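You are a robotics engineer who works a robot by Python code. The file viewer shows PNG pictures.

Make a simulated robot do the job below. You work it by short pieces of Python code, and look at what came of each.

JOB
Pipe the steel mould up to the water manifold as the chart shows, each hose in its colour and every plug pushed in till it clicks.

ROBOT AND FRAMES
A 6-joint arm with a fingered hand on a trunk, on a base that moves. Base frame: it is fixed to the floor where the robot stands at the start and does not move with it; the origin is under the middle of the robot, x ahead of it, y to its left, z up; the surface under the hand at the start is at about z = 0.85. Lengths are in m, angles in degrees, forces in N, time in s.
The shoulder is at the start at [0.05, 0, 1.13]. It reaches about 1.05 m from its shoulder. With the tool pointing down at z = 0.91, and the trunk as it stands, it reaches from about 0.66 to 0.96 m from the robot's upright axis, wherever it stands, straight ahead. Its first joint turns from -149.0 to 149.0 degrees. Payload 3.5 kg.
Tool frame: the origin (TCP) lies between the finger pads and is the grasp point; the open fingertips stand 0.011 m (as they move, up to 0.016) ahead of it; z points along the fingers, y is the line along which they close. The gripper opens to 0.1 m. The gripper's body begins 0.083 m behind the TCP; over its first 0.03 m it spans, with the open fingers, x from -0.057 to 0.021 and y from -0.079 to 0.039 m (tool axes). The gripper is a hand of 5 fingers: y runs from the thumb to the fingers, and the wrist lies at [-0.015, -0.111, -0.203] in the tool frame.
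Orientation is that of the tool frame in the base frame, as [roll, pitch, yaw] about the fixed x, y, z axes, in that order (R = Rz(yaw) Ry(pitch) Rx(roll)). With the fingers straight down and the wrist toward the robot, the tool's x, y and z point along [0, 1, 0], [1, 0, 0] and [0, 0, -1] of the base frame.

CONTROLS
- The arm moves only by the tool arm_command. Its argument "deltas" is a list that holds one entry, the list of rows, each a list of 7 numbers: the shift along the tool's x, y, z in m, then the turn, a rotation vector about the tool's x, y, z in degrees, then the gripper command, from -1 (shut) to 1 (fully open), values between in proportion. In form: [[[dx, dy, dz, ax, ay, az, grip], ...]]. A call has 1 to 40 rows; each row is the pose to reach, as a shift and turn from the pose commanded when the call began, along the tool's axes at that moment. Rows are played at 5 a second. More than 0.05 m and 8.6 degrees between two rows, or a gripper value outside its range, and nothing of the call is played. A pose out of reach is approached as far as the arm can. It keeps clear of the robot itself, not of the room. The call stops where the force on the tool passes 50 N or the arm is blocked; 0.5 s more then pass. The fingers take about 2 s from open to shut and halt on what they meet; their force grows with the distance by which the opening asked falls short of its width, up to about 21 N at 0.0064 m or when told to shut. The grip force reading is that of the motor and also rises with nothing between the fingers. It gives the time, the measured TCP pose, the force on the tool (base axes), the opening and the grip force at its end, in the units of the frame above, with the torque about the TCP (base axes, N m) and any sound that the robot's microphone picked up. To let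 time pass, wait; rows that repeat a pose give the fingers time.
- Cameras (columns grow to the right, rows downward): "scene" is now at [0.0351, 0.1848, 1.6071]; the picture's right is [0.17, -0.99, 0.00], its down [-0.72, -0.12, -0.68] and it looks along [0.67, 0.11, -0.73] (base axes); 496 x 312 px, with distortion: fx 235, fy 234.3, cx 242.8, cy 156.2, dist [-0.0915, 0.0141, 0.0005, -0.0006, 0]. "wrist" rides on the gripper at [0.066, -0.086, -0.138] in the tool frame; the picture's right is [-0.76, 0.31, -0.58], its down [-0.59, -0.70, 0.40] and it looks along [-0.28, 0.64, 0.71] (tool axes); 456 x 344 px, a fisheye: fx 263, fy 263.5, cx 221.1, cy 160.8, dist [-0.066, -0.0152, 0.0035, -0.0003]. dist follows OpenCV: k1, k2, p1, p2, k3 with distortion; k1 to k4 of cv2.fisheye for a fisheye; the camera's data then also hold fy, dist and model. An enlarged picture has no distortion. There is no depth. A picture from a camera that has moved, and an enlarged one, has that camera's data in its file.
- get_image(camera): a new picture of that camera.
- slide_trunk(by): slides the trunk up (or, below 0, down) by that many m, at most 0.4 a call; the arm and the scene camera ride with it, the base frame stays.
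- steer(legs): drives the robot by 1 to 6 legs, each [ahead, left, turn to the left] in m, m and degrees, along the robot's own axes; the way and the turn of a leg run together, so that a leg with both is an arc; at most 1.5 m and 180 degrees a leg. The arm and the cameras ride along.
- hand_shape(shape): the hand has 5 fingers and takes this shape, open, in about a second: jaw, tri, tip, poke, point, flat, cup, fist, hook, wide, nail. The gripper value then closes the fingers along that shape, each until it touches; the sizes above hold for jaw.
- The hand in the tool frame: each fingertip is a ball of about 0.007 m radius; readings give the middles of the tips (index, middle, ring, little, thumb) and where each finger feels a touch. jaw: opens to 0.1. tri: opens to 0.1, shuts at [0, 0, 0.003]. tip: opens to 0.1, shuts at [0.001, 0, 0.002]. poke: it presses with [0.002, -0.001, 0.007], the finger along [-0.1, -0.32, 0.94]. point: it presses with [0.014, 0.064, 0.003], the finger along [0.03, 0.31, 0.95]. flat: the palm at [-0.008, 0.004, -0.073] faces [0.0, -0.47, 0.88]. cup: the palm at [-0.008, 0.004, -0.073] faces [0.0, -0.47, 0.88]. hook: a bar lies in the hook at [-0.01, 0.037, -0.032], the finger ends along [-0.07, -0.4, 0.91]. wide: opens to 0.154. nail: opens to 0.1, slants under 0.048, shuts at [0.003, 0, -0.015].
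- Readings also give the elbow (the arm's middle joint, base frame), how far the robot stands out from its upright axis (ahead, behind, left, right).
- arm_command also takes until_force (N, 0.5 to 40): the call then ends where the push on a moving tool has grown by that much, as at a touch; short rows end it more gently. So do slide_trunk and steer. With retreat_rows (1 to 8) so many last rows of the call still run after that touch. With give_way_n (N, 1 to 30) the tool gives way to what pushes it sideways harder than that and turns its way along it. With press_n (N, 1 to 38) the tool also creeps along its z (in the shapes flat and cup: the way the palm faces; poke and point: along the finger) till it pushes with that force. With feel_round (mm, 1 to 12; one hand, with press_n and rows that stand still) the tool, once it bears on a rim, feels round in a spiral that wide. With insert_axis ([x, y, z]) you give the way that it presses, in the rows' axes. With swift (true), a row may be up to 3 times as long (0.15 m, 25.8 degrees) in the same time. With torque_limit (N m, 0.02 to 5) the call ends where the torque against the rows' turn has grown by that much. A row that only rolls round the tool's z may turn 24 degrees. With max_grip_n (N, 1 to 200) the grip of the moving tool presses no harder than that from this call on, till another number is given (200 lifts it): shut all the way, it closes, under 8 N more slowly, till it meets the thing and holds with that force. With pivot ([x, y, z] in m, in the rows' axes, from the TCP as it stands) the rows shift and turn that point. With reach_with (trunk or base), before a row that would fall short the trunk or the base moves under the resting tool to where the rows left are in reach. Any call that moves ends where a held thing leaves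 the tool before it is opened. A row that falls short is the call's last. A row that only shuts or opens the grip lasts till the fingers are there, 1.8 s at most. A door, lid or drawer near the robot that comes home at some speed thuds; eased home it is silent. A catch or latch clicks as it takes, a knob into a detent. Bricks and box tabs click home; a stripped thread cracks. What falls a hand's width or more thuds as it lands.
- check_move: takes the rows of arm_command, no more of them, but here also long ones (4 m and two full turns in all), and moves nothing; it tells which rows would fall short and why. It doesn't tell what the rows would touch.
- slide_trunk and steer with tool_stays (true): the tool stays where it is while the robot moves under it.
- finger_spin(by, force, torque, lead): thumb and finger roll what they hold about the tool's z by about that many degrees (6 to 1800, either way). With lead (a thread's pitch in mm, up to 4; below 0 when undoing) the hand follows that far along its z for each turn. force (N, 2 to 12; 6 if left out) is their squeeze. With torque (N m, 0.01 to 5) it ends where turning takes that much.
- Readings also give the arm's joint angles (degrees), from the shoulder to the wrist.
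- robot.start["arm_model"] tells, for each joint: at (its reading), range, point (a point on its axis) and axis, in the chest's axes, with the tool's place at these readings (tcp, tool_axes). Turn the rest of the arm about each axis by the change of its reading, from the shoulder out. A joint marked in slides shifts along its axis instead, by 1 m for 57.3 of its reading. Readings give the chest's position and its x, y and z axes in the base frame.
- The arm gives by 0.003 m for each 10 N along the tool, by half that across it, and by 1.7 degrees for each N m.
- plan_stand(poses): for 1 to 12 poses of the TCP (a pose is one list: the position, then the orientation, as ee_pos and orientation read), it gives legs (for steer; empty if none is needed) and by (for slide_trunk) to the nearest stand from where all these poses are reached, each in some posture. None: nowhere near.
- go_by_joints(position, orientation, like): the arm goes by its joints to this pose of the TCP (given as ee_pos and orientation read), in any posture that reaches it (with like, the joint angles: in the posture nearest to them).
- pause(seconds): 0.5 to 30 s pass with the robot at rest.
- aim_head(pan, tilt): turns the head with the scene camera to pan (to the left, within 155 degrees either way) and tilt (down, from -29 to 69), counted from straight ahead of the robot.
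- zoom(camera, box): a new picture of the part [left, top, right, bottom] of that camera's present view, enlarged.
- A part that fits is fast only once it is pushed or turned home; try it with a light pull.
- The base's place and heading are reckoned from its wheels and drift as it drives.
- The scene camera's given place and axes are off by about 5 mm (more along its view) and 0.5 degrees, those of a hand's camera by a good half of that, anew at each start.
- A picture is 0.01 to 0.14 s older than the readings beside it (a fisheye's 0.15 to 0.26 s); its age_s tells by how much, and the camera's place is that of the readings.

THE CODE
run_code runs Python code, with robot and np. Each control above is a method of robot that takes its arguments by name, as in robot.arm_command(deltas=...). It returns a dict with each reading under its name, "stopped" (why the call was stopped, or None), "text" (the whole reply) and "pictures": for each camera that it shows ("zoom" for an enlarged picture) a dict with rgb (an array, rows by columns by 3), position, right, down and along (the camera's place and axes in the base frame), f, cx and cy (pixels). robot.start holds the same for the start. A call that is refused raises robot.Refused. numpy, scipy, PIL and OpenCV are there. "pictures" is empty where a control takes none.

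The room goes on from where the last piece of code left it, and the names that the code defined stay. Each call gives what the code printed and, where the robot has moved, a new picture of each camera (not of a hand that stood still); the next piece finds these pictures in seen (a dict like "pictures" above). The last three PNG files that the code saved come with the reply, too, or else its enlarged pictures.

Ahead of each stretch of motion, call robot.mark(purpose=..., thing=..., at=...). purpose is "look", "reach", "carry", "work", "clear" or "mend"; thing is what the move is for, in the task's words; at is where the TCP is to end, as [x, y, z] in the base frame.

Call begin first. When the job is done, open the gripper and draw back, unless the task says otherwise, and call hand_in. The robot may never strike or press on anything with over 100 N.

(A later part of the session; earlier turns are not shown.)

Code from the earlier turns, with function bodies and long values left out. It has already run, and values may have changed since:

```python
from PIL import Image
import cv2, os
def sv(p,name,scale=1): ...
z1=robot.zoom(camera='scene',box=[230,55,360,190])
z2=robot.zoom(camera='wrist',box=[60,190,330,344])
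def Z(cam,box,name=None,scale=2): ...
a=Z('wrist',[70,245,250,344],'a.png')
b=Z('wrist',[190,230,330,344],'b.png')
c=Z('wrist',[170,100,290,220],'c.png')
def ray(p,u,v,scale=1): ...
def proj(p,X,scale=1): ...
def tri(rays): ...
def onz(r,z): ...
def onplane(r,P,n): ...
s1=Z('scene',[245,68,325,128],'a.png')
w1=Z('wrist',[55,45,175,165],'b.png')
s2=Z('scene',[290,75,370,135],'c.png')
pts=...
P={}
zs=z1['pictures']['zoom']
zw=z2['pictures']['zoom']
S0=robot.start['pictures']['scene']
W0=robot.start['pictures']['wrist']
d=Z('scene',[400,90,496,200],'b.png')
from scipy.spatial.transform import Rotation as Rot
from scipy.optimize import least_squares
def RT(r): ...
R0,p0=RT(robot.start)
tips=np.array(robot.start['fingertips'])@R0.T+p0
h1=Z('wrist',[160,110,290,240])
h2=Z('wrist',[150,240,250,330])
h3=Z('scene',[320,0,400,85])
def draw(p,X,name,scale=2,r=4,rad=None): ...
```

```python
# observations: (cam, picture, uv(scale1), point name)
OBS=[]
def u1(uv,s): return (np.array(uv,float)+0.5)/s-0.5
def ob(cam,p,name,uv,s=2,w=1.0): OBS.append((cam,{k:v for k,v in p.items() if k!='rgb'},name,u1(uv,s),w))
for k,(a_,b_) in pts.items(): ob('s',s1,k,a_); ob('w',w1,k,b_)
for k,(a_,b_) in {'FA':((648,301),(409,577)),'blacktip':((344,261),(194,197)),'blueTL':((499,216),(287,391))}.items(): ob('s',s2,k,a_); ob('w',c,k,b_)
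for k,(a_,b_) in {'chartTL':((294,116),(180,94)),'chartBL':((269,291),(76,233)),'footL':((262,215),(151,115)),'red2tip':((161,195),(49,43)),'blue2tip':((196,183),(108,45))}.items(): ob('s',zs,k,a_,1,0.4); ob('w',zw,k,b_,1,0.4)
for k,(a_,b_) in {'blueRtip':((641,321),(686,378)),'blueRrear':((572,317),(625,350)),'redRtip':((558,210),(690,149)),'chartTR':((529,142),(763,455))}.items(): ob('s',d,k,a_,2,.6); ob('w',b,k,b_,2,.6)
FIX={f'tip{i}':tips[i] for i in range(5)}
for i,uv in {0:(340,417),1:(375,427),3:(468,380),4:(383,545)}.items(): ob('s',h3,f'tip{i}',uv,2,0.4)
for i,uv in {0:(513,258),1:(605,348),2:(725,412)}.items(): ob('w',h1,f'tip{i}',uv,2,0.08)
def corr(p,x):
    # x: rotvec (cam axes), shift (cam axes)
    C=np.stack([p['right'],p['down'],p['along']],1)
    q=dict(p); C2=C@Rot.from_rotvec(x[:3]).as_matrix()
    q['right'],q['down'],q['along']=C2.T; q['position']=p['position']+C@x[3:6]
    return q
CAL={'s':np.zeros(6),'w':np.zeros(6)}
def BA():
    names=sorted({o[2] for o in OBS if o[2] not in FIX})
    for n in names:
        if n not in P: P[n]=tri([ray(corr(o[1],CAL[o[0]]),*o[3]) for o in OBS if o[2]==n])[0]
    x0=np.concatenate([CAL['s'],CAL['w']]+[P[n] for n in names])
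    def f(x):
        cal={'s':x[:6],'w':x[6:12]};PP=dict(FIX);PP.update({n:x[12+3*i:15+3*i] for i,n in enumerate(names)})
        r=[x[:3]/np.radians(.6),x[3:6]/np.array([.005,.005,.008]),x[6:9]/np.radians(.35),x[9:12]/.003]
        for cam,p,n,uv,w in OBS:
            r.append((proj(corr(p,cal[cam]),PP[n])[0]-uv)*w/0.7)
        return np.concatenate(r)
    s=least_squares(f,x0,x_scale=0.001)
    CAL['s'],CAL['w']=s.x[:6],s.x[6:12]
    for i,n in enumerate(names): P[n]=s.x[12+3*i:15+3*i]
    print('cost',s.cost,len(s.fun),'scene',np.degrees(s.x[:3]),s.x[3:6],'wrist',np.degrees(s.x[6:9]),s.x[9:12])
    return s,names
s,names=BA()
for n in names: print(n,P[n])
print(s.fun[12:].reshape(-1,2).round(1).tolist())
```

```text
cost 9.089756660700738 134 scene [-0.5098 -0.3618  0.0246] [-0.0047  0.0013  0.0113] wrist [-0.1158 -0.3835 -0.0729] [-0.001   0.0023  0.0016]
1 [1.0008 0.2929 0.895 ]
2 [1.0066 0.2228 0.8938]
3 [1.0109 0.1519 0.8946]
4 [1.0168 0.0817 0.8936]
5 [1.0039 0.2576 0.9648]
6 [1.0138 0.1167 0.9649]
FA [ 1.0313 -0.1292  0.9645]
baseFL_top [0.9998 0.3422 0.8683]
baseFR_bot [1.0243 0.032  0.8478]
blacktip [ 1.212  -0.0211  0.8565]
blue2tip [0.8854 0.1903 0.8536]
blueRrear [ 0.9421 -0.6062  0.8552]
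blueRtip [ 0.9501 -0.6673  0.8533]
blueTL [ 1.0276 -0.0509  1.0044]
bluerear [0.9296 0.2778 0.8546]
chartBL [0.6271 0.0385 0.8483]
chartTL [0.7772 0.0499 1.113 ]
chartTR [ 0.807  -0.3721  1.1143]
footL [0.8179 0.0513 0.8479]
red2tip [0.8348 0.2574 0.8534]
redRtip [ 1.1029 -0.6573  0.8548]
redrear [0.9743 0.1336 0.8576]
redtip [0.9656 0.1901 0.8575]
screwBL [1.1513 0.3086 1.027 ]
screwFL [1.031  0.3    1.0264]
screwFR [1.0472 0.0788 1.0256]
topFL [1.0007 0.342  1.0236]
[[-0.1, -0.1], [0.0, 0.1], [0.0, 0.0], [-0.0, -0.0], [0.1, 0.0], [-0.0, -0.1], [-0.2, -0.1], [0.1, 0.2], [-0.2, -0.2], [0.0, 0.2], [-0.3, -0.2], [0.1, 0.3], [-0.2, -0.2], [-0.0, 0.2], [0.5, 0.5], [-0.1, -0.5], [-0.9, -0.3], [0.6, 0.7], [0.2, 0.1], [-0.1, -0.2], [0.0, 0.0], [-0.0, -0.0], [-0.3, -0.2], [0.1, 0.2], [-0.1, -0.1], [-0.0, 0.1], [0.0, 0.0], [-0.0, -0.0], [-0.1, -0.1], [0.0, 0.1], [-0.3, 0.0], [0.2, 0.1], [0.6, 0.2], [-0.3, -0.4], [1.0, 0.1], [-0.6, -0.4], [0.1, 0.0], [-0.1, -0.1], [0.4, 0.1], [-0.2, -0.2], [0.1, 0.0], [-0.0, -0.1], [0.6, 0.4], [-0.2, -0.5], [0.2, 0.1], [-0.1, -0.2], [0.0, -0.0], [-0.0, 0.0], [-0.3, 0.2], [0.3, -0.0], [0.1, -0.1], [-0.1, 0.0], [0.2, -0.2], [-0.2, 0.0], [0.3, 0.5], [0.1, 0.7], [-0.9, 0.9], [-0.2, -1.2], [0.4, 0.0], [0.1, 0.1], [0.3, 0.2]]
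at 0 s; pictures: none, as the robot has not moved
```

```python
def cs(p): return corr(p,CAL['s'])
def cw(p): return corr(p,CAL['w'])
th=np.arctan2(P['4'][0]-P['1'][0],P['1'][1]-P['4'][1]);print(np.degrees(th))
U=np.array([np.cos(th),np.sin(th),0]);V=np.array([-np.sin(th),np.cos(th),0]);Zz=np.array([0,0,1.])
def uvz(X): return np.array([X@U,X@V,X[2]])
for n in names: print(n,uvz(P[n]))
for k,uv in {'RA':(201,587),'RB':(424,731),'FA':(409,577),'redBL':(85,547),'redTL':(175,478),'blueBL':(187,470),'FBlabel':(611,680),'FAlabelBL':(351,505)}.items():
    print(k,uvz(onplane(ray(cw(c),*uv,2),P['FA'],U)))
print('wall foot',uvz(onz(ray(cw(c),145,105,2),0.846)),uvz(onz(ray(cs(s2),290,238,2),0.846)),uvz(onz(ray(cs(d),672,117,2),0.846)))
print('black rear',uvz(onz(ray(cw(c),303,272,2),0.855)))
print('plateTL',uvz(tri([ray(cs(s2),482,140,2),ray(cw(c),337,262,2)])[0]))
print('pipe top',uvz(tri([ray(cs(s2),571,28,2),ray(cw(c),566,120,2)])[0]))
print('red1R',uvz(onz(ray(cs(d),582,350,2),0.855)),uvz(onz(ray(cs(d),525,348,2),0.855)),'red2R rear',uvz(onz(ray(cs(d),512,209,2),0.855)))
for uv in [(637,555),(1487,625),(700,277),(615,550),(682,277)]: print('table',uvz(onz(ray(cs(S0),*uv,3),0.846)))
for uv in [(697,752),(645,742),(1285,790)]: print('legfoot',uvz(onz(ray(cs(S0),*uv,3),0.0)))
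AM=robot.start['arm_model'];ch=np.array(robot.start['chest position'])
sh=np.array(AM['point'][1])+ch;ax=np.array(AM['axis'][3]);ey=-np.array(AM['axis'][1]);ez=np.cross(ax,ey)
def sect(p,uv,s=2):
    o,dd=ray(cs(p),*uv,s); o=o-sh
    o2=np.array([o@ey,o@ez]);d2=np.array([dd@ey,dd@ez])
    # y at z=+-0.04
    return [ (round(z,3),round(float(o2[0]+d2[0]*(z-o2[1])/d2[1]),4),round(float(o@ax+dd@ax*(z-o2[1])/d2[1]),3)) for z in (-0.05,-0.04,-0.03,0,0.03,0.04,0.05)]
for uv in [(118,0),(104,320),(212,0),(200,280),(462,0),(457,310),(58,390),(48,600),(507,400)]: print(uv,sect(d,uv))
e=Z('scene',[335,0,455,80],'a.png')
f_=Z('scene',[180,170,496,312],'b.png')
```

```text
4.321094829825615
1 [1.0201 0.2167 0.895 ]
2 [1.0205 0.1463 0.8938]
3 [1.0194 0.0753 0.8946]
4 [1.0201 0.0049 0.8936]
5 [1.0205 0.1813 0.9648]
6 [1.0197 0.04   0.9649]
FA [ 1.0186 -0.2065  0.9645]
baseFL_top [1.0228 0.2659 0.8683]
baseFR_bot [ 1.0238 -0.0453  0.8478]
blacktip [ 1.207  -0.1124  0.8565]
blue2tip [0.8972 0.123  0.8536]
blueRrear [ 0.8938 -0.6755  0.8552]
blueRtip [ 0.8972 -0.737   0.8533]
blueTL [ 1.0208 -0.1282  1.0044]
bluerear [0.9479 0.207  0.8546]
chartBL [ 0.6282 -0.0089  0.8483]
chartTL [ 0.7787 -0.0088  1.113 ]
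chartTR [ 0.7766 -0.4318  1.1143]
footL [ 0.8195 -0.0104  0.8479]
red2tip [0.8518 0.1938 0.8534]
redRtip [ 1.0502 -0.7385  0.8548]
redrear [0.9816 0.0598 0.8576]
redtip [0.9772 0.1168 0.8575]
screwBL [1.1713 0.2209 1.027 ]
screwFL [1.0507 0.2215 1.0264]
screwFR [ 1.0502 -0.0004  1.0256]
topFL [1.0236 0.2656 1.0236]
RA [ 1.0186 -0.1653  0.8949]
RB [ 1.0186 -0.2668  0.8935]
FA [ 1.0186 -0.2064  0.9646]
redBL [ 1.0186 -0.1264  0.8775]
redTL [ 1.0186 -0.1271  0.9398]
blueBL [ 1.0186 -0.1275  0.9469]
FBlabel [ 1.0186 -0.2834  0.9788]
FAlabelBL [ 1.0186 -0.1719  0.9789]
wall foot [ 1.2443 -0.079   0.846 ] [ 1.2441 -0.0878  0.846 ] [ 1.2364 -0.9475  0.846 ]
black rear [ 1.2098 -0.1696  0.855 ]
plateTL [ 1.0651 -0.1234  1.0169]
pipe top [ 1.2262 -0.1995  0.9908]
red1R [ 0.8526 -0.6645  0.855 ] [ 0.8505 -0.6167  0.855 ] red2R rear [ 1.047  -0.6941  0.855 ]
table [0.58   0.3625 0.846 ]
table [ 0.5592 -0.7628  0.846 ]
table [1.2477 0.3639 0.846 ]
table [0.5851 0.3928 0.846 ]
table [1.2447 0.399  0.846 ]
legfoot [0.639  0.3242 0.    ]
legfoot [0.6502 0.446  0.    ]
legfoot [ 0.6424 -1.026   0.    ]
(118, 0) [(-0.05, 0.0339, 0.504), (-0.04, 0.0374, 0.498), (-0.03, 0.0408, 0.492), (0, 0.0512, 0.474), (0.03, 0.0616, 0.457), (0.04, 0.065, 0.451), (0.05, 0.0685, 0.445)]
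(104, 320) [(-0.05, 0.0309, 0.372), (-0.04, 0.0344, 0.369), (-0.03, 0.0379, 0.366), (0, 0.0485, 0.357), (0.03, 0.0591, 0.349), (0.04, 0.0626, 0.346), (0.05, 0.0661, 0.343)]
(212, 0) [(-0.05, -0.0012, 0.507), (-0.04, 0.003, 0.501), (-0.03, 0.0073, 0.495), (0, 0.02, 0.478), (0.03, 0.0327, 0.46), (0.04, 0.0369, 0.454), (0.05, 0.0411, 0.448)]
(200, 280) [(-0.05, -0.0024, 0.392), (-0.04, 0.0019, 0.389), (-0.03, 0.0061, 0.385), (0, 0.0189, 0.375), (0.03, 0.0317, 0.365), (0.04, 0.0359, 0.362), (0.05, 0.0402, 0.358)]
(462, 0) [(-0.05, -0.0919, 0.516), (-0.04, -0.0856, 0.51), (-0.03, -0.0794, 0.504), (0, -0.0607, 0.486), (0.03, -0.042, 0.467), (0.04, -0.0358, 0.461), (0.05, -0.0296, 0.455)]
(457, 310) [(-0.05, -0.0917, 0.392), (-0.04, -0.0854, 0.389), (-0.03, -0.0792, 0.385), (0, -0.0605, 0.375), (0.03, -0.0419, 0.365), (0.04, -0.0356, 0.362), (0.05, -0.0294, 0.358)]
(58, 390) [(-0.05, 0.0455, 0.343), (-0.04, 0.0487, 0.341), (-0.03, 0.0519, 0.338), (0, 0.0615, 0.331), (0.03, 0.0711, 0.325), (0.04, 0.0743, 0.322), (0.05, 0.0775, 0.32)]
(48, 600) [(-0.05, 0.0435, 0.265), (-0.04, 0.0467, 0.265), (-0.03, 0.05, 0.264), (0, 0.0597, 0.262), (0.03, 0.0695, 0.26), (0.04, 0.0727, 0.26), (0.05, 0.076, 0.259)]
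(507, 400) [(-0.05, -0.1087, 0.361), (-0.04, -0.1021, 0.358), (-0.03, -0.0955, 0.355), (0, -0.0757, 0.347), (0.03, -0.0559, 0.339), (0.04, -0.0493, 0.336), (0.05, -0.0427, 0.334)]
at 0 s; pictures: a.png, b.png
```

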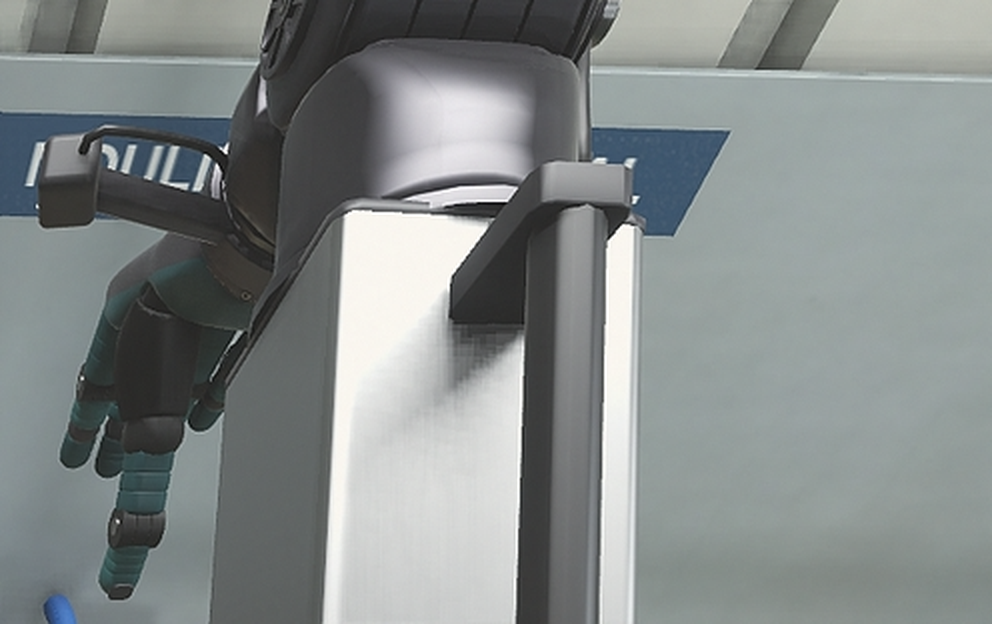

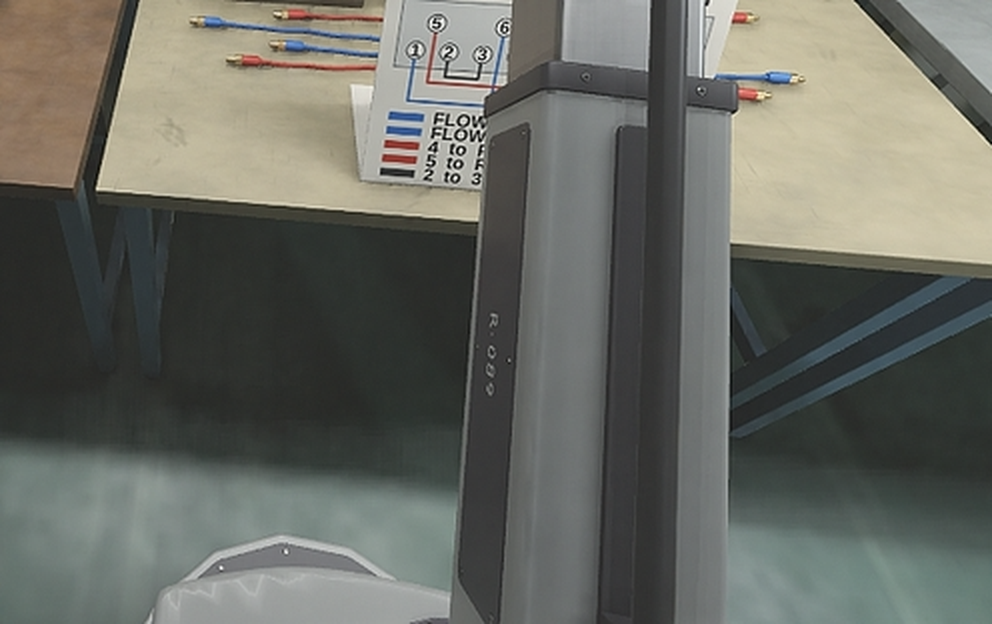

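```python
def show(r):
    print({k:r[k] for k in r if k not in ('text','pictures','chest axes','stands out','head pan, tilt','elbow','chest position','shape')})
robot.mark(purpose='reach',thing='red hose, right plug',at=[0.90,-0.56,0.86])
r=robot.slide_trunk(by=0.083); show(r)
r=robot.hand_shape(shape='tri'); show(r)
h3=Z('scene',[320,0,400,85],'a.png')
```

```text
{'stopped': None, 'clock': 1.6, 'ee_pos': [0.7423, 0.0088, 1.3708], 'orientation': [179.9, 0.1, 90.0], 'force': [0.2, 0.1, 0.8], 'torque': [-0.02, 0.02, 0.02], 'opening': 0.1, 'gripper_force': 0.1, 'fingertips': [[0.006, 0.0551, -0.0003], [-0.0115, 0.0573, 0.0045], [-0.0282, 0.0568, -0.0004], [-0.0426, 0.0531, -0.0209], [0.0005, -0.0581, 0.0027]], 'joint angles': [0.7, 121.7, 0.0, 11.7, 0.4, -84.7, -0.6], 'trunk travel left (down, up)': [-0.708, 0.002], 'robot x, y, heading': [-0.0017, 0.001, 0.2]}
{'stopped': None, 'clock': 2.5, 'ee_pos': [0.7413, 0.0086, 1.3702], 'orientation': [179.9, 0.1, 90.0], 'force': [-0.6, 0.9, -0.2], 'torque': [0.01, 0.02, 0.01], 'opening': 0.0997, 'gripper_force': 0.1, 'fingertips': [[0.0088, 0.0554, -0.0002], [-0.0092, 0.0566, 0.0035], [-0.024, -0.0148, -0.0353], [-0.0353, -0.0147, -0.0413], [0.0005, -0.0581, 0.0027]], 'joint angles': [0.7, 121.8, 0.0, 11.7, 0.4, -84.7, -0.6], 'trunk travel left (down, up)': [-0.708, 0.002], 'robot x, y, heading': [-0.0017, 0.001, 0.2]}
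at 2 s; pictures: scene, wrist, a.png
```

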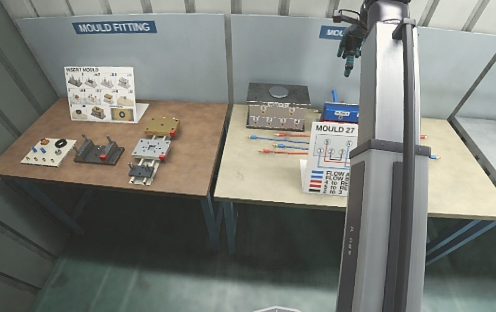

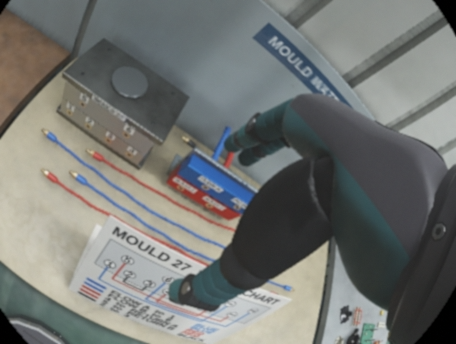

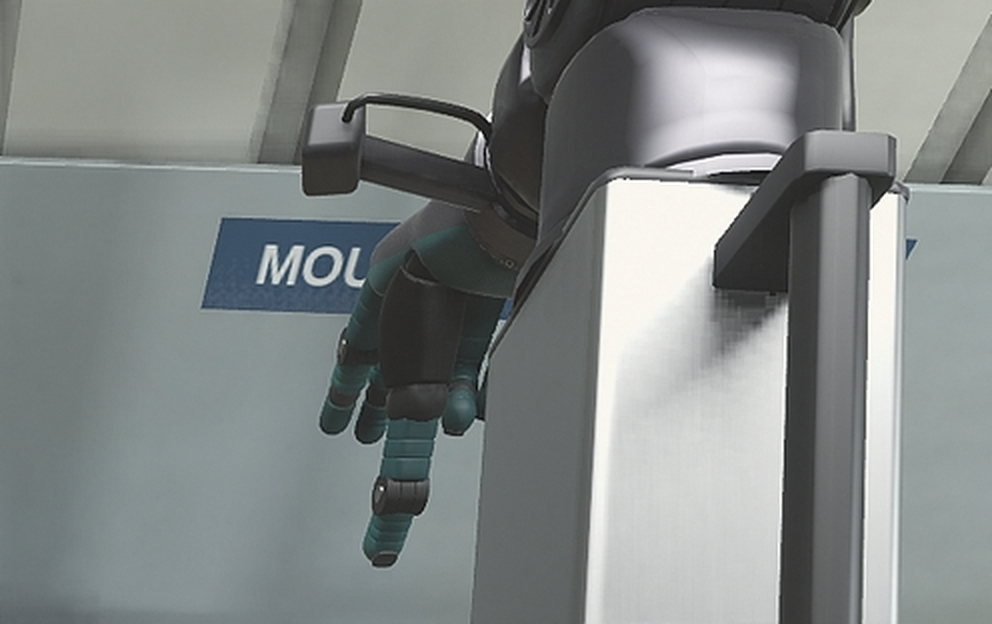

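```python
# ---------- kinematics (chest frame) ----------
JA=np.array(AM['at']);JP=np.array(AM['point']);JX=np.array(AM['axis']);JR=np.array(AM['range'])
T0=np.eye(4);T0[:3,3]=AM['tcp'];T0[:3,:3]=Rot.from_matrix(np.array(AM['tool_axes']).T).as_matrix()
def fk(q,allT=False):
    T=np.eye(4);Ts=[]
    for i in range(7):
        E=np.eye(4);dq=np.radians(q[i]-JA[i])
        if i==2: pass
        elif AM['slides'][i]: E[:3,3]=JX[i]*dq
        else:
            Rr=Rot.from_rotvec(JX[i]/np.linalg.norm(JX[i])*dq).as_matrix();E[:3,:3]=Rr;E[:3,3]=JP[i]-Rr@JP[i]
        T=T@E;Ts.append(T.copy())
    return (T@T0,Ts) if allT else T@T0
WR=T0[:3,:3].T@(JP[5]-T0[:3,3]); A6=T0[:3,:3].T@JX[6]; print('wrist in tool',WR,A6)
SH=JP[1]
def ik(Tc):
    w=Tc[:3,3]+Tc[:3,:3]@WR; dd=w-SH; L=np.linalg.norm(dd)
    q=np.zeros(7);q[0]=-np.degrees(np.arctan2(dd[1],dd[0]));q[1]=90+np.degrees(np.arcsin(dd[2]/L));q[3]=np.degrees(L-0.4802)
    bx=dd/L;by=np.cross(Zz,bx);by/=np.linalg.norm(by);bz=np.cross(bx,by)
    a6=Tc[:3,:3]@A6;c=np.array([a6@bx,a6@by,a6@bz])
    q[5]=-np.degrees(np.arccos(np.clip(c[0],-1,1)));q[4]=np.degrees(np.arctan2(c[1],-c[2]))
    Tt=fk(q);rv=Rot.from_matrix(Tc[:3,:3]@Tt[:3,:3].T).as_rotvec();q[6]=np.degrees(rv@a6)
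    return q
for q in [JA,[20,80,0,10,30,-70,100]]: print(ik(fk(q)))
# ---------- frames: table frame (u,v,z) ----------
def mk(R,p): T=np.eye(4);T[:3,:3]=R;T[:3,3]=p;return T
def Rz(a): return Rot.from_euler('z',a,degrees=True).as_matrix()
TB=mk(Rz(np.degrees(th)),[0,0,0])     # table -> base
def chestT(st): return mk(Rz(st[2]),[st[0],st[1],1.212])
def box(u0,u1,v0,v1,z0,z1): return (np.eye(3),np.array([u0+u1,v0+v1,z0+z1])/2,np.abs(np.array([u1-u0,v1-v0,z1-z0]))/2)
ang=np.arctan2(0.150,0.266)
ENV={'table':box(.575,1.244,-.95,1.6,.8,.846),'wall':box(1.244,1.3,-2,2,0,1.7),'mould':box(1.0236,1.2,-.0455,.266,.846,1.028),'ring':box(1.06,1.165,.058,.163,1,1.04),
 'man':box(1.021,1.065,-.35,-.127,.877,1.005),'plate':box(1.064,1.078,-.355,-.122,.846,1.018),'pipes':box(1.07,1.244,-.30,-.18,.89,1.01),
 'chart':(Rot.from_rotvec([0,ang,0]).as_matrix(),np.array([.704,-.2205,.981]),np.array([.003,.2125,.1535])),'foot':box(.628,.82,-.432,-.009,.846,.85),'leftstuff':box(.65,1.1,.55,1.2,.846,.96)}
def sdf(X,b):
    q=np.abs((X-b[1])@b[0])-b[2]; return np.linalg.norm(np.maximum(q,0),axis=1)+np.minimum(q.max(1),0)
def seg(a,b,r,n=5,r2=None): return [list(np.array(a)+(np.array(b)-np.array(a))*t)+[r+((r2 or r)-r)*t] for t in np.linspace(0,1,n)]
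def handS(op):
    y=op/2+0.007;S={}
    yp=0.034+0.3*(y-0.007)+0.0
    S['index']=seg([.009,y,.001],[.011,yp,-.04],.007,5,.0095)+seg([.011,yp,-.04],[.01,.026,-.088],.0095,4,.012)
    S['middle']=seg([-.009,y,.004],[-.009,yp+.002,-.04],.007,5,.0095)+seg([-.009,yp+.002,-.04],[-.01,.027,-.09],.0095,4,.012)
    S['ring']=seg([-.024,-.015,-.035],[-.028,.022,-.036],.0075,4,.0095)+seg([-.028,.022,-.036],[-.029,.026,-.088],.0095,4,.012)
    S['little']=seg([-.035,-.015,-.041],[-.044,.018,-.046],.0075,4,.0095)+seg([-.044,.018,-.046],[-.046,.022,-.088],.0095,4,.012)
    yt=0.03+0.5*(y-0.007)
    S['thumb']=seg([0,-y,.003],[0,-yt,-.05],.007,5,.012)+seg([0,-yt,-.05],[0,-.05,-.1],.014,4,.021)
    S['palm']=[[x,yy,z,.02] for x in(-.037,-.018,.001) for yy,z in((.015,-.1),(-.01,-.115),(-.035,-.125),(-.055,-.11))]
    S['fore']=seg(WR+A6*0.1,WR+A6*0.04,.036,3,.042)
    cam=np.array([.066,-.086,-.138]);al=np.array([-.28,.64,.71])
    S['cam']=[list(cam-al*.012)+[.024]]+seg(cam-al*.012,WR+A6*.075,.013,4)
    S['wrist']=[list(WR)+[.058]]
    return {k:np.array(v) for k,v in S.items()}
def armS(Tch,w):
    s=Tch[:3,:3]@SH+Tch[:3,3];dd=w-s;L=np.linalg.norm(dd);bx=dd/L;by=np.cross(Zz,bx);by/=np.linalg.norm(by);bz=np.cross(bx,by)
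    out=[]
    for t in np.arange(0.1,L-0.03,0.01):
        a_,b_=(.048,.048) if t<.35 else (.038,.041)
        for i,j in((1,1),(1,-1),(-1,1),(-1,-1),(0,-1),(1,0),(-1,0),(1,-.5),(-1,-.5),(1,.5),(-1,.5),(.5,-1),(-.5,-1)): out.append(list(s+bx*t+by*i*(a_-.004)+bz*j*(b_-.004))+[.004])
    return np.array(out)
def clear(T,st,op=0.018,skip=(),n=4,extra=None):
    Tch=chestT(st);S={k:np.c_[v[:,:3]@T[:3,:3].T+T[:3,3],v[:,3]] for k,v in handS(op).items()}
    S['boom']=armS(Tch,T[:3,3]+T[:3,:3]@WR)
    E=dict(ENV);E.update(extra or {})
    res=[(round(float((sdf(v[:,:3],b)-v[:,3]).min()),4),k,e) for k,v in S.items() for e,b in E.items() if (k,e) not in skip]
    res.sort();return res[:n]
def qof(T,st): return ik(np.linalg.inv(chestT(st))@T)
def qmargin(q):
    m=np.minimum(q-JR[:,0],JR[:,1]-q);m[2]=99;m[3]*=5;return m.min()
def plugR(dirv,sign,lean,roll):
    # plug axis dirv (horizontal); sign=+1: plug along +x tool; lean: hand leans back toward the hose; roll>0 brings the wrist over the plug
    f=np.array(dirv,float);f/=np.linalg.norm(f);x=sign*f;z=-Zz-f*(-Zz@f);z/=np.linalg.norm(z);y=np.cross(z,x)
    R=np.stack([x,y,z],1)
    R=R@Rot.from_rotvec([np.radians(roll),0,0]).as_matrix().T if False else R@Rot.from_rotvec([np.radians(roll),0,0]).as_matrix()
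    return R@Rot.from_rotvec([0,np.radians(sign*lean),0]).as_matrix()
SOCK={'1':[1.02,.2167,.894],'2':[1.02,.146,.894],'3':[1.02,.0755,.894],'4':[1.02,.005,.894],'5':[1.02,.1813,.965],'6':[1.02,.04,.965],'RA':[1.019,-.1653,.894],'RB':[1.019,-.2668,.894],'FA':[1.019,-.2065,.965],'FB':[1.019,-.308,.965]}
SOCK={k:np.array(v) for k,v in SOCK.items()}
for sg,ln,rl in [(1,10,25),(-1,35,0),(-1,35,-10)]:
    R=plugR([1,0,0],sg,ln,rl);print(sg,ln,rl,'wrist',R@WR,'z',R[:,2])
for st in [(0.29,-0.70,0),(0.29,-0.80,0),(0.29,-0.90,0)]:
  for sg,ln,rl in [(-1,30,0),(-1,30,-10),(-1,30,-20),(-1,30,-30),(-1,35,-20),(1,10,60),(1,10,75)]:
    R=plugR([1,0,0],sg,ln,rl);o=[]
    for back in (0.026,0.055):
        T=mk(R,SOCK['RB']-[back,0,0]);o.append(clear(T,st,n=2))
    print(st,sg,ln,rl,qof(T,st).round(0),o)
```

```text
wrist in tool [-0.015  -0.1112 -0.203 ] [-0.      0.6018  0.7986]
[  0.7682 121.807    0.      11.7085   0.4987 -84.8176  -0.6263]
[ 20.0102  79.9525   0.       9.9887  30.0221 -69.9993  99.9596]
1 10 25 wrist [-0.05    0.0174  0.2258] z [ 0.1736  0.4162 -0.8925]
-1 35 0 wrist [-0.1041 -0.1112  0.1749] z [ 0.5736  0.     -0.8192]
-1 35 -10 wrist [-0.1041 -0.1399  0.1529] z [ 0.5736  0.1422 -0.8067]
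(0.29, -0.7, 0) -1 30 0 [-31.  78.   0.   9.  30. -38. -86.] [[(-0.0066, 'boom', 'chart'), (0.0034, 'little', 'man')], [(-0.0065, 'boom', 'chart'), (0.0324, 'little', 'man')]]
(0.29, -0.7, 0) -1 30 -10 [-29.  76.   0.   9.  48. -35. -99.] [[(-0.001, 'boom', 'chart'), (0.0034, 'little', 'man')], [(-0.0059, 'boom', 'chart'), (0.0324, 'little', 'man')]]
(0.29, -0.7, 0) -1 30 -20 [ -26.   73.    0.    8.   68.  -35. -114.] [[(0.0034, 'little', 'man'), (0.0112, 'middle', 'man')], [(0.0089, 'boom', 'chart'), (0.0324, 'little', 'man')]]
(0.29, -0.7, 0) -1 30 -30 [ -25.   70.    0.    8.   87.  -38. -128.] [[(0.0034, 'little', 'man'), (0.0112, 'middle', 'man')], [(0.0298, 'boom', 'chart'), (0.0308, 'thumb', 'table')]]
(0.29, -0.7, 0) -1 35 -20 [ -27.   72.    0.    8.   73.  -31. -121.] [[(0.0088, 'little', 'man'), (0.0113, 'middle', 'man')], [(0.0039, 'boom', 'chart'), (0.0332, 'thumb', 'table')]]
(0.29, -0.7, 0) 1 10 60 [-29.  79.   0.  11.  17. -62. 121.] [[(-0.0041, 'boom', 'chart'), (0.012, 'index', 'man')], [(-0.0051, 'boom', 'chart'), (0.0239, 'middle', 'table')]]
(0.29, -0.7, 0) 1 10 75 [-25.  76.   0.  10.  36. -56. 109.] [[(0.0109, 'middle', 'table'), (0.012, 'index', 'man')], [(0.0109, 'middle', 'table'), (0.0137, 'index', 'table')]]
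(0.29, -0.8, 0) -1 30 0 [-38.  79.   0.  12.  22. -36. -75.] [[(-0.0043, 'boom', 'chart'), (0.0034, 'little', 'man')], [(-0.0052, 'boom', 'chart'), (0.0324, 'little', 'man')]]
(0.29, -0.8, 0) -1 30 -10 [-36.  77.   0.  12.  41. -31. -88.] [[(0.0034, 'little', 'man'), (0.0112, 'middle', 'man')], [(-0.002, 'boom', 'chart'), (0.0324, 'little', 'man')]]
(0.29, -0.8, 0) -1 30 -20 [ -34.   74.    0.   11.   64.  -29. -106.] [[(0.0034, 'little', 'man'), (0.0112, 'middle', 'man')], [(0.022, 'boom', 'chart'), (0.0324, 'little', 'man')]]
(0.29, -0.8, 0) -1 30 -30 [ -33.   71.    0.   11.   87.  -31. -125.] [[(0.0034, 'little', 'man'), (0.0112, 'middle', 'man')], [(0.0308, 'thumb', 'table'), (0.0324, 'little', 'man')]]
(0.29, -0.8, 0) -1 35 -20 [ -35.   73.    0.   11.   68.  -24. -113.] [[(0.0088, 'little', 'man'), (0.0113, 'middle', 'man')], [(0.0151, 'boom', 'chart'), (0.0332, 'thumb', 'table')]]
(0.29, -0.8, 0) 1 10 60 [-36.  80.   0.  14.  15. -61. 129.] [[(0.012, 'index', 'man'), (0.0123, 'boom', 'chart')], [(-0.0007, 'boom', 'chart'), (0.0239, 'middle', 'table')]]
(0.29, -0.8, 0) 1 10 75 [-33.  77.   0.  13.  33. -52. 117.] [[(0.0109, 'middle', 'table'), (0.012, 'index', 'man')], [(0.0109, 'middle', 'table'), (0.0137, 'index', 'table')]]
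(0.29, -0.9, 0) -1 30 0 [-44.  80.   0.  16.  15. -35. -65.] [[(0.0034, 'little', 'man'), (0.0063, 'boom', 'chart')], [(-0.0045, 'boom', 'chart'), (0.0324, 'little', 'man')]]
(0.29, -0.9, 0) -1 30 -10 [-43.  78.   0.  15.  32. -28. -77.] [[(0.0034, 'little', 'man'), (0.0112, 'middle', 'man')], [(0.0074, 'boom', 'chart'), (0.0324, 'little', 'man')]]
(0.29, -0.9, 0) -1 30 -20 [-41.  75.   0.  15.  57. -24. -97.] [[(0.0034, 'little', 'man'), (0.0112, 'middle', 'man')], [(0.0318, 'boom', 'chart'), (0.0324, 'little', 'man')]]
(0.29, -0.9, 0) -1 30 -30 [ -40.   73.    0.   14.   86.  -24. -120.] [[(0.0034, 'little', 'man'), (0.0112, 'middle', 'man')], [(0.0308, 'thumb', 'table'), (0.0324, 'little', 'man')]]
(0.29, -0.9, 0) -1 35 -20 [ -42.   75.    0.   14.   59.  -19. -102.] [[(0.0088, 'little', 'man'), (0.0113, 'middle', 'man')], [(0.0242, 'boom', 'chart'), (0.0332, 'thumb', 'table')]]
(0.29, -0.9, 0) 1 10 60 [-42.  81.   0.  17.  13. -60. 135.] [[(0.012, 'index', 'man'), (0.0205, 'thumb', 'man')], [(0.0131, 'boom', 'chart'), (0.0239, 'middle', 'table')]]
(0.29, -0.9, 0) 1 10 75 [-39.  78.   0.  16.  30. -50. 124.] [[(0.0109, 'middle', 'table'), (0.012, 'index', 'man')], [(0.0109, 'middle', 'table'), (0.0137, 'index', 'table')]]
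at 2 s; pictures: none, as the robot has not moved
```

```python
def chestT(st): return mk(Rz(st[2]),[st[0],st[1],st[3] if len(st)>3 else 1.212])
out=[]
for sv_ in (-0.74,-0.80,-0.86):
  for su in (0.26,0.30):
   for zc in (1.212,1.1,1.0,0.95):
    for ln in (30,):
      for rl in (-35,-42,-50,-56):
        st=(su,sv_,0,zc);R=plugR([1,0,0],-1,ln,rl);o=[]
        for back in (0.026,0.055):
            T=mk(R,SOCK['RA']-[back,0,0]);o+=clear(T,st,n=1,skip=[(k,'man') for k in('little','middle','ring','index','thumb')])
        out.append((min(o),st,ln,rl,qof(T,st).round(0)))
out.sort(key=lambda a:-a[0][0])
for o in out[:25]: print(o)
print([o for o in out if o[1][3]>1.2][:3])
print([o for o in out if o[1][3]==1.1][:3])
```

```text
((0.025, 'boom', 'chart'), (0.3, -0.86, 0, 0.95), 30, -42, array([-43.,  90.,   0.,  14.,  73., -24., -96.]))
((0.0213, 'boom', 'chart'), (0.3, -0.86, 0, 1.0), 30, -42, array([ -43.,   86.,    0.,   14.,   82.,  -23., -106.]))
((0.0196, 'boom', 'chart'), (0.26, -0.86, 0, 0.95), 30, -42, array([-41.,  90.,   0.,  15.,  75., -26., -98.]))
((0.0159, 'boom', 'chart'), (0.26, -0.86, 0, 1.0), 30, -42, array([ -41.,   87.,    0.,   15.,   82.,  -25., -106.]))
((0.0155, 'boom', 'chart'), (0.3, -0.8, 0, 0.95), 30, -42, array([-39.,  90.,   0.,  11.,  75., -28., -99.]))
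((0.0143, 'boom', 'chart'), (0.3, -0.86, 0, 1.1), 30, -42, array([ -43.,   79.,    0.,   14.,  100.,  -24., -126.]))
((0.0132, 'boom', 'chart'), (0.3, -0.86, 0, 0.95), 30, -35, array([-44.,  92.,   0.,  14.,  55., -27., -82.]))
((0.0114, 'boom', 'chart'), (0.3, -0.8, 0, 1.0), 30, -42, array([ -39.,   86.,    0.,   11.,   83.,  -27., -108.]))
((0.0104, 'boom', 'chart'), (0.26, -0.8, 0, 0.95), 30, -42, array([ -37.,   90.,    0.,   13.,   76.,  -30., -100.]))
((0.0093, 'cam', 'foot'), (0.26, -0.74, 0, 0.95), 30, -50, array([ -33.,   88.,    0.,   11.,   95.,  -34., -114.]))
((0.0093, 'cam', 'foot'), (0.3, -0.74, 0, 1.0), 30, -50, array([ -35.,   83.,    0.,    9.,  102.,  -33., -123.]))
((0.0093, 'cam', 'foot'), (0.3, -0.74, 0, 0.95), 30, -50, array([ -35.,   88.,    0.,    9.,   95.,  -32., -114.]))
((0.0093, 'cam', 'foot'), (0.26, -0.8, 0, 1.1), 30, -50, array([ -37.,   76.,    0.,   14.,  114.,  -33., -137.]))
((0.0093, 'cam', 'foot'), (0.26, -0.8, 0, 1.0), 30, -50, array([ -37.,   84.,    0.,   13.,  102.,  -30., -122.]))
((0.0093, 'cam', 'foot'), (0.26, -0.8, 0, 0.95), 30, -50, array([ -37.,   88.,    0.,   13.,   95.,  -30., -114.]))
((0.0093, 'cam', 'foot'), (0.3, -0.8, 0, 1.1), 30, -50, array([ -39.,   76.,    0.,   12.,  117.,  -31., -139.]))
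((0.0093, 'cam', 'foot'), (0.3, -0.8, 0, 1.0), 30, -50, array([ -39.,   84.,    0.,   11.,  104.,  -28., -124.]))
((0.0093, 'cam', 'foot'), (0.3, -0.8, 0, 0.95), 30, -50, array([ -39.,   88.,    0.,   11.,   96.,  -28., -115.]))
((0.0093, 'cam', 'foot'), (0.26, -0.86, 0, 1.212), 30, -50, array([ -41.,   69.,    0.,   18.,  128.,  -34., -151.]))
((0.0093, 'cam', 'foot'), (0.26, -0.86, 0, 1.1), 30, -50, array([ -41.,   77.,    0.,   16.,  117.,  -29., -138.]))
((0.0093, 'cam', 'foot'), (0.26, -0.86, 0, 1.0), 30, -50, array([ -41.,   84.,    0.,   15.,  104.,  -27., -123.]))
((0.0093, 'cam', 'foot'), (0.26, -0.86, 0, 0.95), 30, -50, array([ -41.,   88.,    0.,   15.,   96.,  -26., -115.]))
((0.0093, 'cam', 'foot'), (0.3, -0.86, 0, 1.212), 30, -50, array([ -43.,   68.,    0.,   17.,  131.,  -33., -155.]))
((0.0093, 'cam', 'foot'), (0.3, -0.86, 0, 1.1), 30, -50, array([ -43.,   76.,    0.,   15.,  120.,  -28., -141.]))
((0.0093, 'boom', 'chart'), (0.3, -0.86, 0, 1.0), 30, -35, array([-44.,  88.,   0.,  14.,  62., -25., -90.]))
[((0.0093, 'cam', 'foot'), (0.26, -0.86, 0, 1.212), 30, -50, array([ -41.,   69.,    0.,   18.,  128.,  -34., -151.])), ((0.0093, 'cam', 'foot'), (0.3, -0.86, 0, 1.212), 30, -50, array([ -43.,   68.,    0.,   17.,  131.,  -33., -155.])), ((0.0068, 'boom', 'chart'), (0.3, -0.8, 0, 1.212), 30, -50, array([ -39.,   67.,    0.,   14.,  128.,  -36., -152.]))]
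[((0.0143, 'boom', 'chart'), (0.3, -0.86, 0, 1.1), 30, -42, array([ -43.,   79.,    0.,   14.,  100.,  -24., -126.])), ((0.0093, 'cam', 'foot'), (0.26, -0.8, 0, 1.1), 30, -50, array([ -37.,   76.,    0.,   14.,  114.,  -33., -137.])), ((0.0093, 'cam', 'foot'), (0.3, -0.8, 0, 1.1), 30, -50, array([ -39.,   76.,    0.,   12.,  117.,  -31., -139.]))]
at 2 s; pictures: none, as the robot has not moved
```

```python
g1=Z('scene',[405,205,496,285],'a.png')
g2=Z('scene',[185,185,275,270],'b.png')
g3=Z('wrist',[170,110,280,225],'c.png')
```

```text
at 2 s; pictures: a.png, b.png, c.png
```

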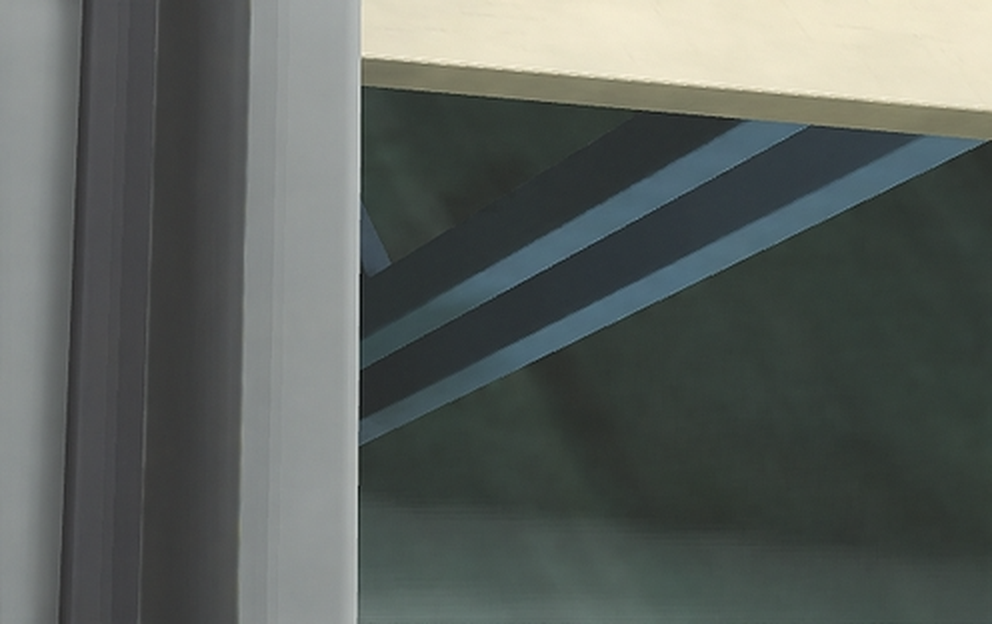

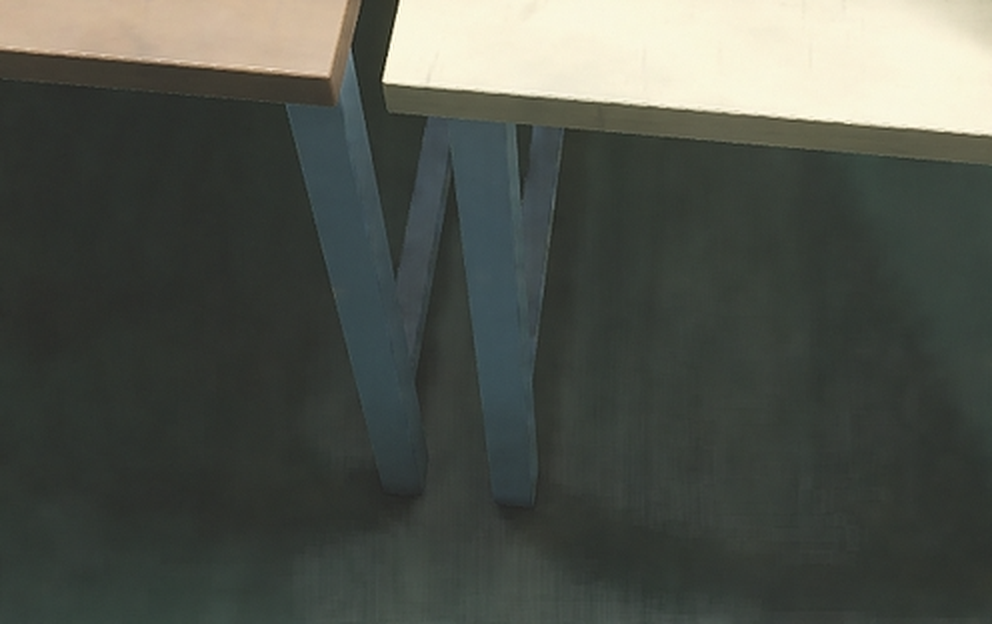

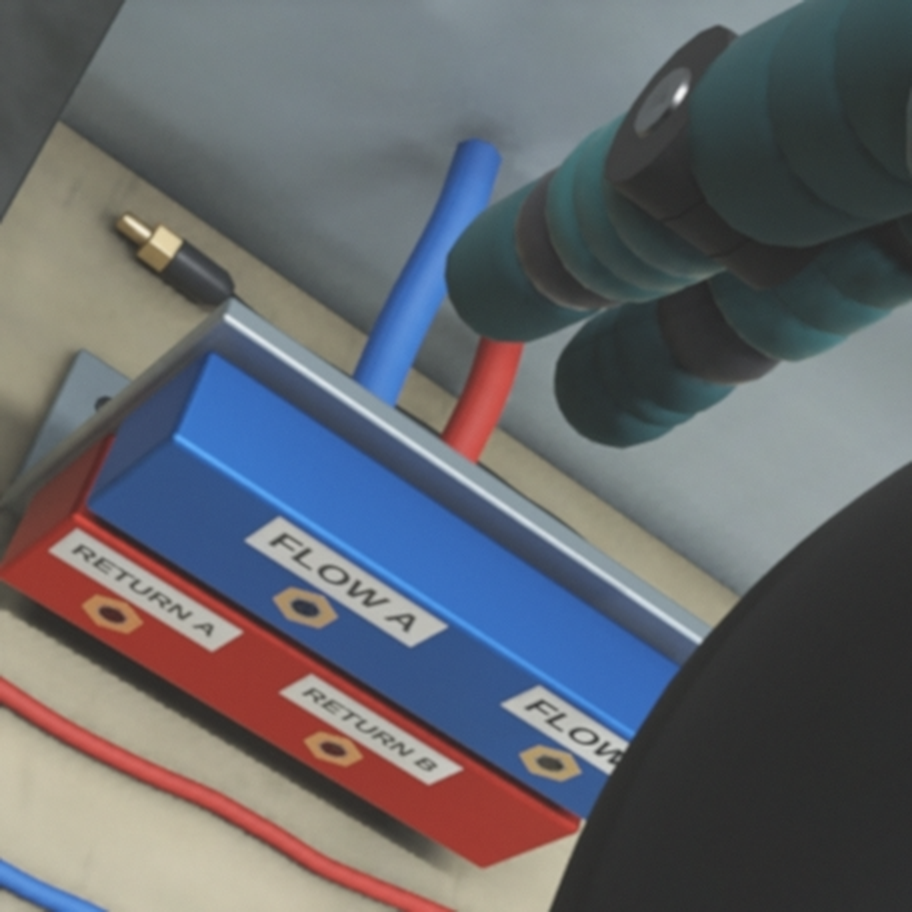

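```python
for uv in [(495,503),(533,505),(385,492),(420,495)]: print('legfoot',uvz(onz(ray(cs(g2),*uv,2),0.0)))
for uv in [(384,84),(990,133),(331,76)]: print('edge',uvz(onz(ray(cs(g2),*uv,2),0.846)))
for uv in [(362,57),(990,106)]: print('edgeR',uvz(onz(ray(cs(g1),*uv,2),0.846)))
for uv in [(745,121),(815,125),(365,345),(365,368),(925,135),(990,141)]:
    print('leg',uv,uvz(onplane(ray(cs(g1),*uv,2),U*0.635,U)))
for k,uv in {'RA':(112,614),'RB':(333,748),'FA':(305,607),'FB':(550,763),'redBR':(483,866),'redTR':(579,825)}.items():
    print(k,uvz(onplane(ray(cw(g3),*uv,2),U*1.0195,U)))
print(uvz(onz(ray(cw(g3),120,220,2),0.855)),uvz(onz(ray(cw(g3),500,480,2),0.85)),uvz(onz(ray(cw(g3),70,125,2),0.846)),uvz(onz(ray(cw(g3),735,590,2),0.846)))
```

```text
legfoot [0.6384 0.3443 0.    ]
legfoot [0.64   0.3067 0.    ]
legfoot [0.6385 0.4546 0.    ]
legfoot [0.639  0.4195 0.    ]
edge [0.5781 0.363  0.846 ]
edge [0.5784 0.0095 0.846 ]
edge [0.5806 0.3953 0.846 ]
edgeR [ 0.5742 -0.5312  0.846 ]
edgeR [ 0.5757 -0.8801  0.846 ]
leg (745, 121) [ 0.635  -0.8855  0.7069]
leg (815, 125) [ 0.635  -0.9278  0.7093]
leg (365, 345) [ 0.635  -0.8935  0.2755]
leg (365, 368) [ 0.635  -0.9234  0.2242]
leg (925, 135) [ 0.635  -0.9974  0.7082]
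leg (990, 141) [ 0.635  -1.0384  0.7074]
RA [ 1.0195 -0.1692  0.8934]
RB [ 1.0195 -0.2704  0.8928]
FA [ 1.0195 -0.2097  0.9638]
FB [ 1.0195 -0.3216  0.9626]
redBR [ 1.0195 -0.3586  0.8744]
redTR [ 1.0195 -0.3566  0.9375]
[ 1.2079 -0.1159  0.855 ] [ 1.2116 -0.3294  0.85  ] [ 1.2439 -0.0798  0.846 ] [ 1.2419 -0.4762  0.846 ]
at 2 s; pictures: none, as the robot has not moved
```

```python
tgt=TB[:3,:3]@np.array([0.29,-0.85,0]);x,y,h=r['robot x, y, heading']
dl=Rz(-h)@(tgt-[x,y,0]);print(dl)
robot.mark(purpose='reach',thing='red hose, right plug',at=[float(0.741+dl[0]),float(dl[1]),1.37])
r=robot.steer(legs=[[float(dl[0]),float(dl[1]),0]]);show(r)
```

```text
[ 0.352 -0.828  0.   ]
{'stopped': None, 'clock': 7.3, 'ee_pos': [1.0914, -0.807, 1.3716], 'orientation': [179.9, 0.0, 89.5], 'force': [-0.2, 1.0, -0.2], 'torque': [-0.02, -0.02, -0.03], 'opening': 0.0997, 'gripper_force': 0.1, 'fingertips': [[0.0088, 0.0554, -0.0002], [-0.0092, 0.0566, 0.0035], [-0.0222, -0.0163, -0.0414], [-0.0332, -0.0153, -0.0493], [0.0005, -0.0581, 0.0027]], 'joint angles': [0.7, 121.8, 0.0, 11.7, 0.4, -84.7, -0.6], 'trunk travel left (down, up)': [-0.709, 0.001], 'robot x, y, heading': [0.3489, -0.8101, -0.2]}
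at 7 s; pictures: scene, wrist
```

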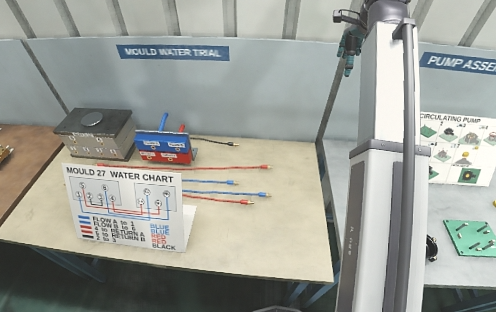

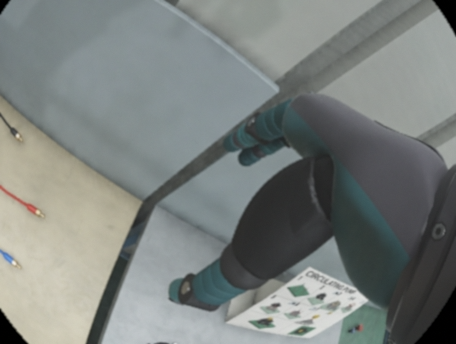

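```python
m1=Z('scene',[125,110,205,172],'a.png')
m2=Z('scene',[200,150,285,215],'b.png')
m3=Z('scene',[55,155,205,260],'c.png')
```

```text
at 7 s; pictures: a.png, b.png, c.png
```

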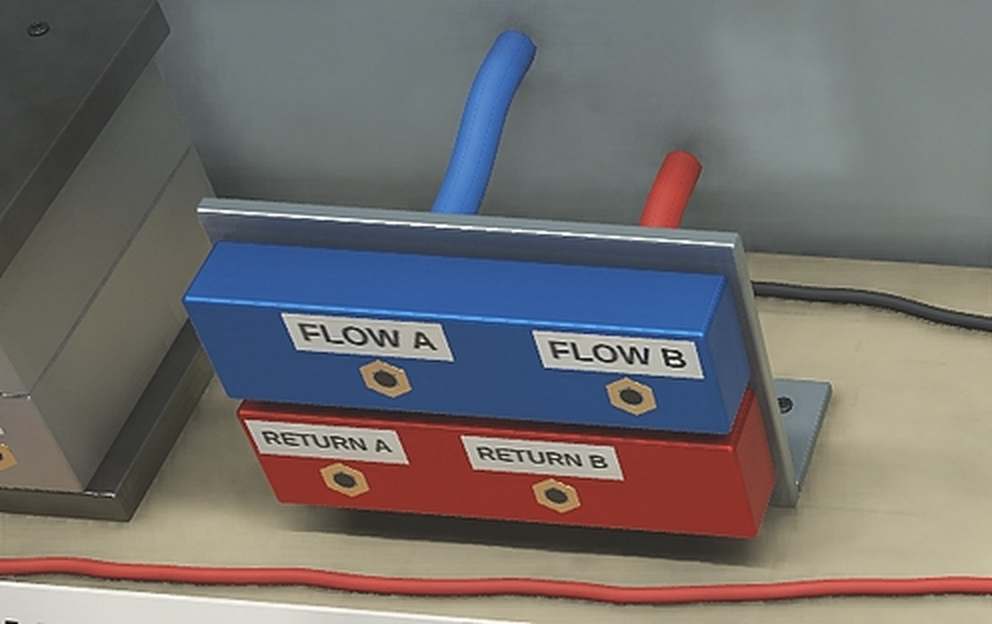

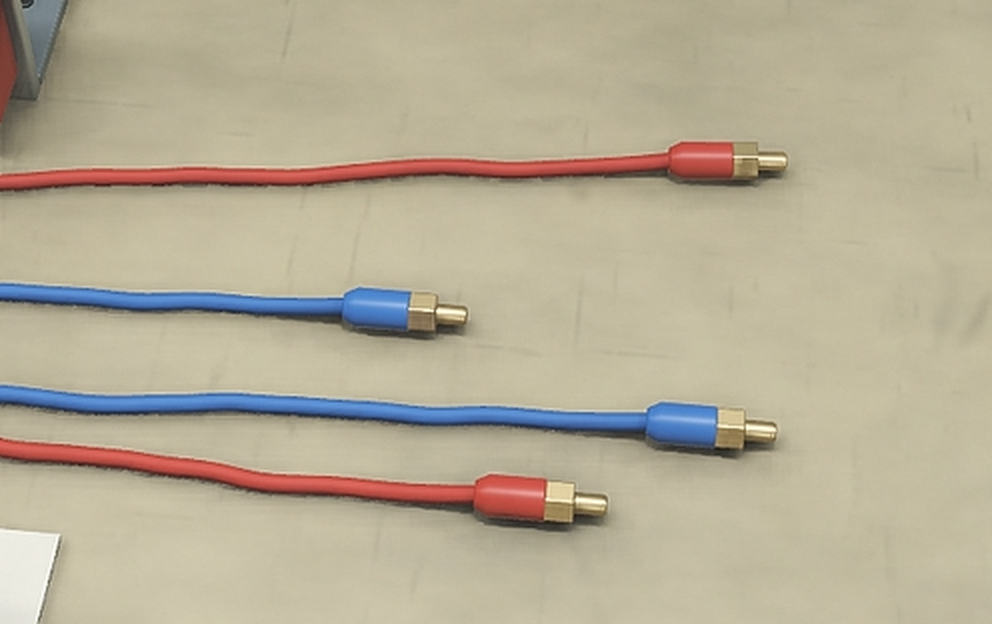

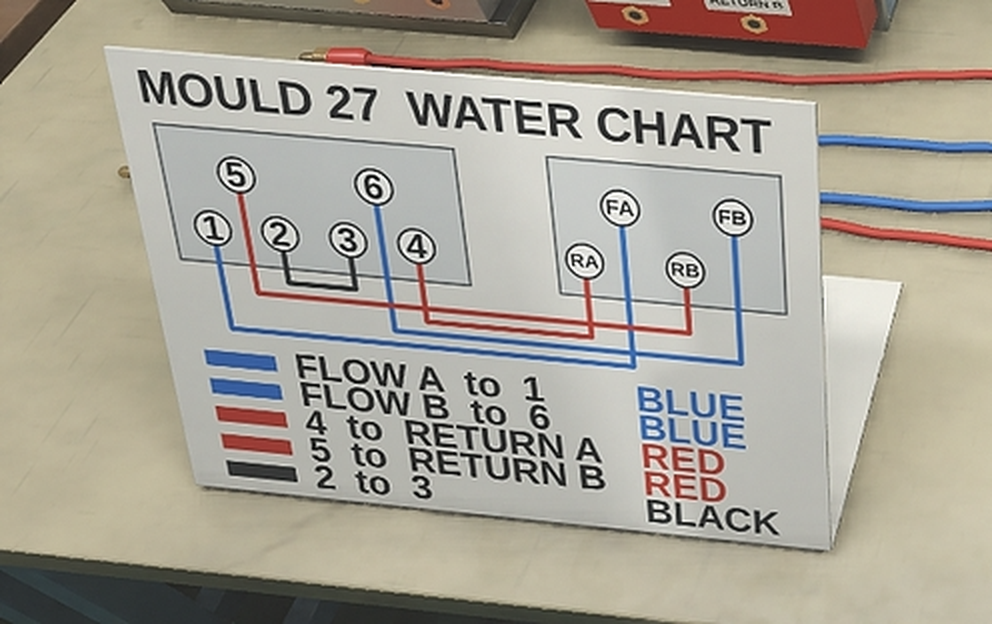

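```python
m4=Z('scene',[55,105,140,170],'a.png')
m5=Z('scene',[185,120,268,175],'b.png')
m6=Z('wrist',[0,110,165,280],'c.png')
```

```text
at 7 s; pictures: a.png, b.png, c.png
```

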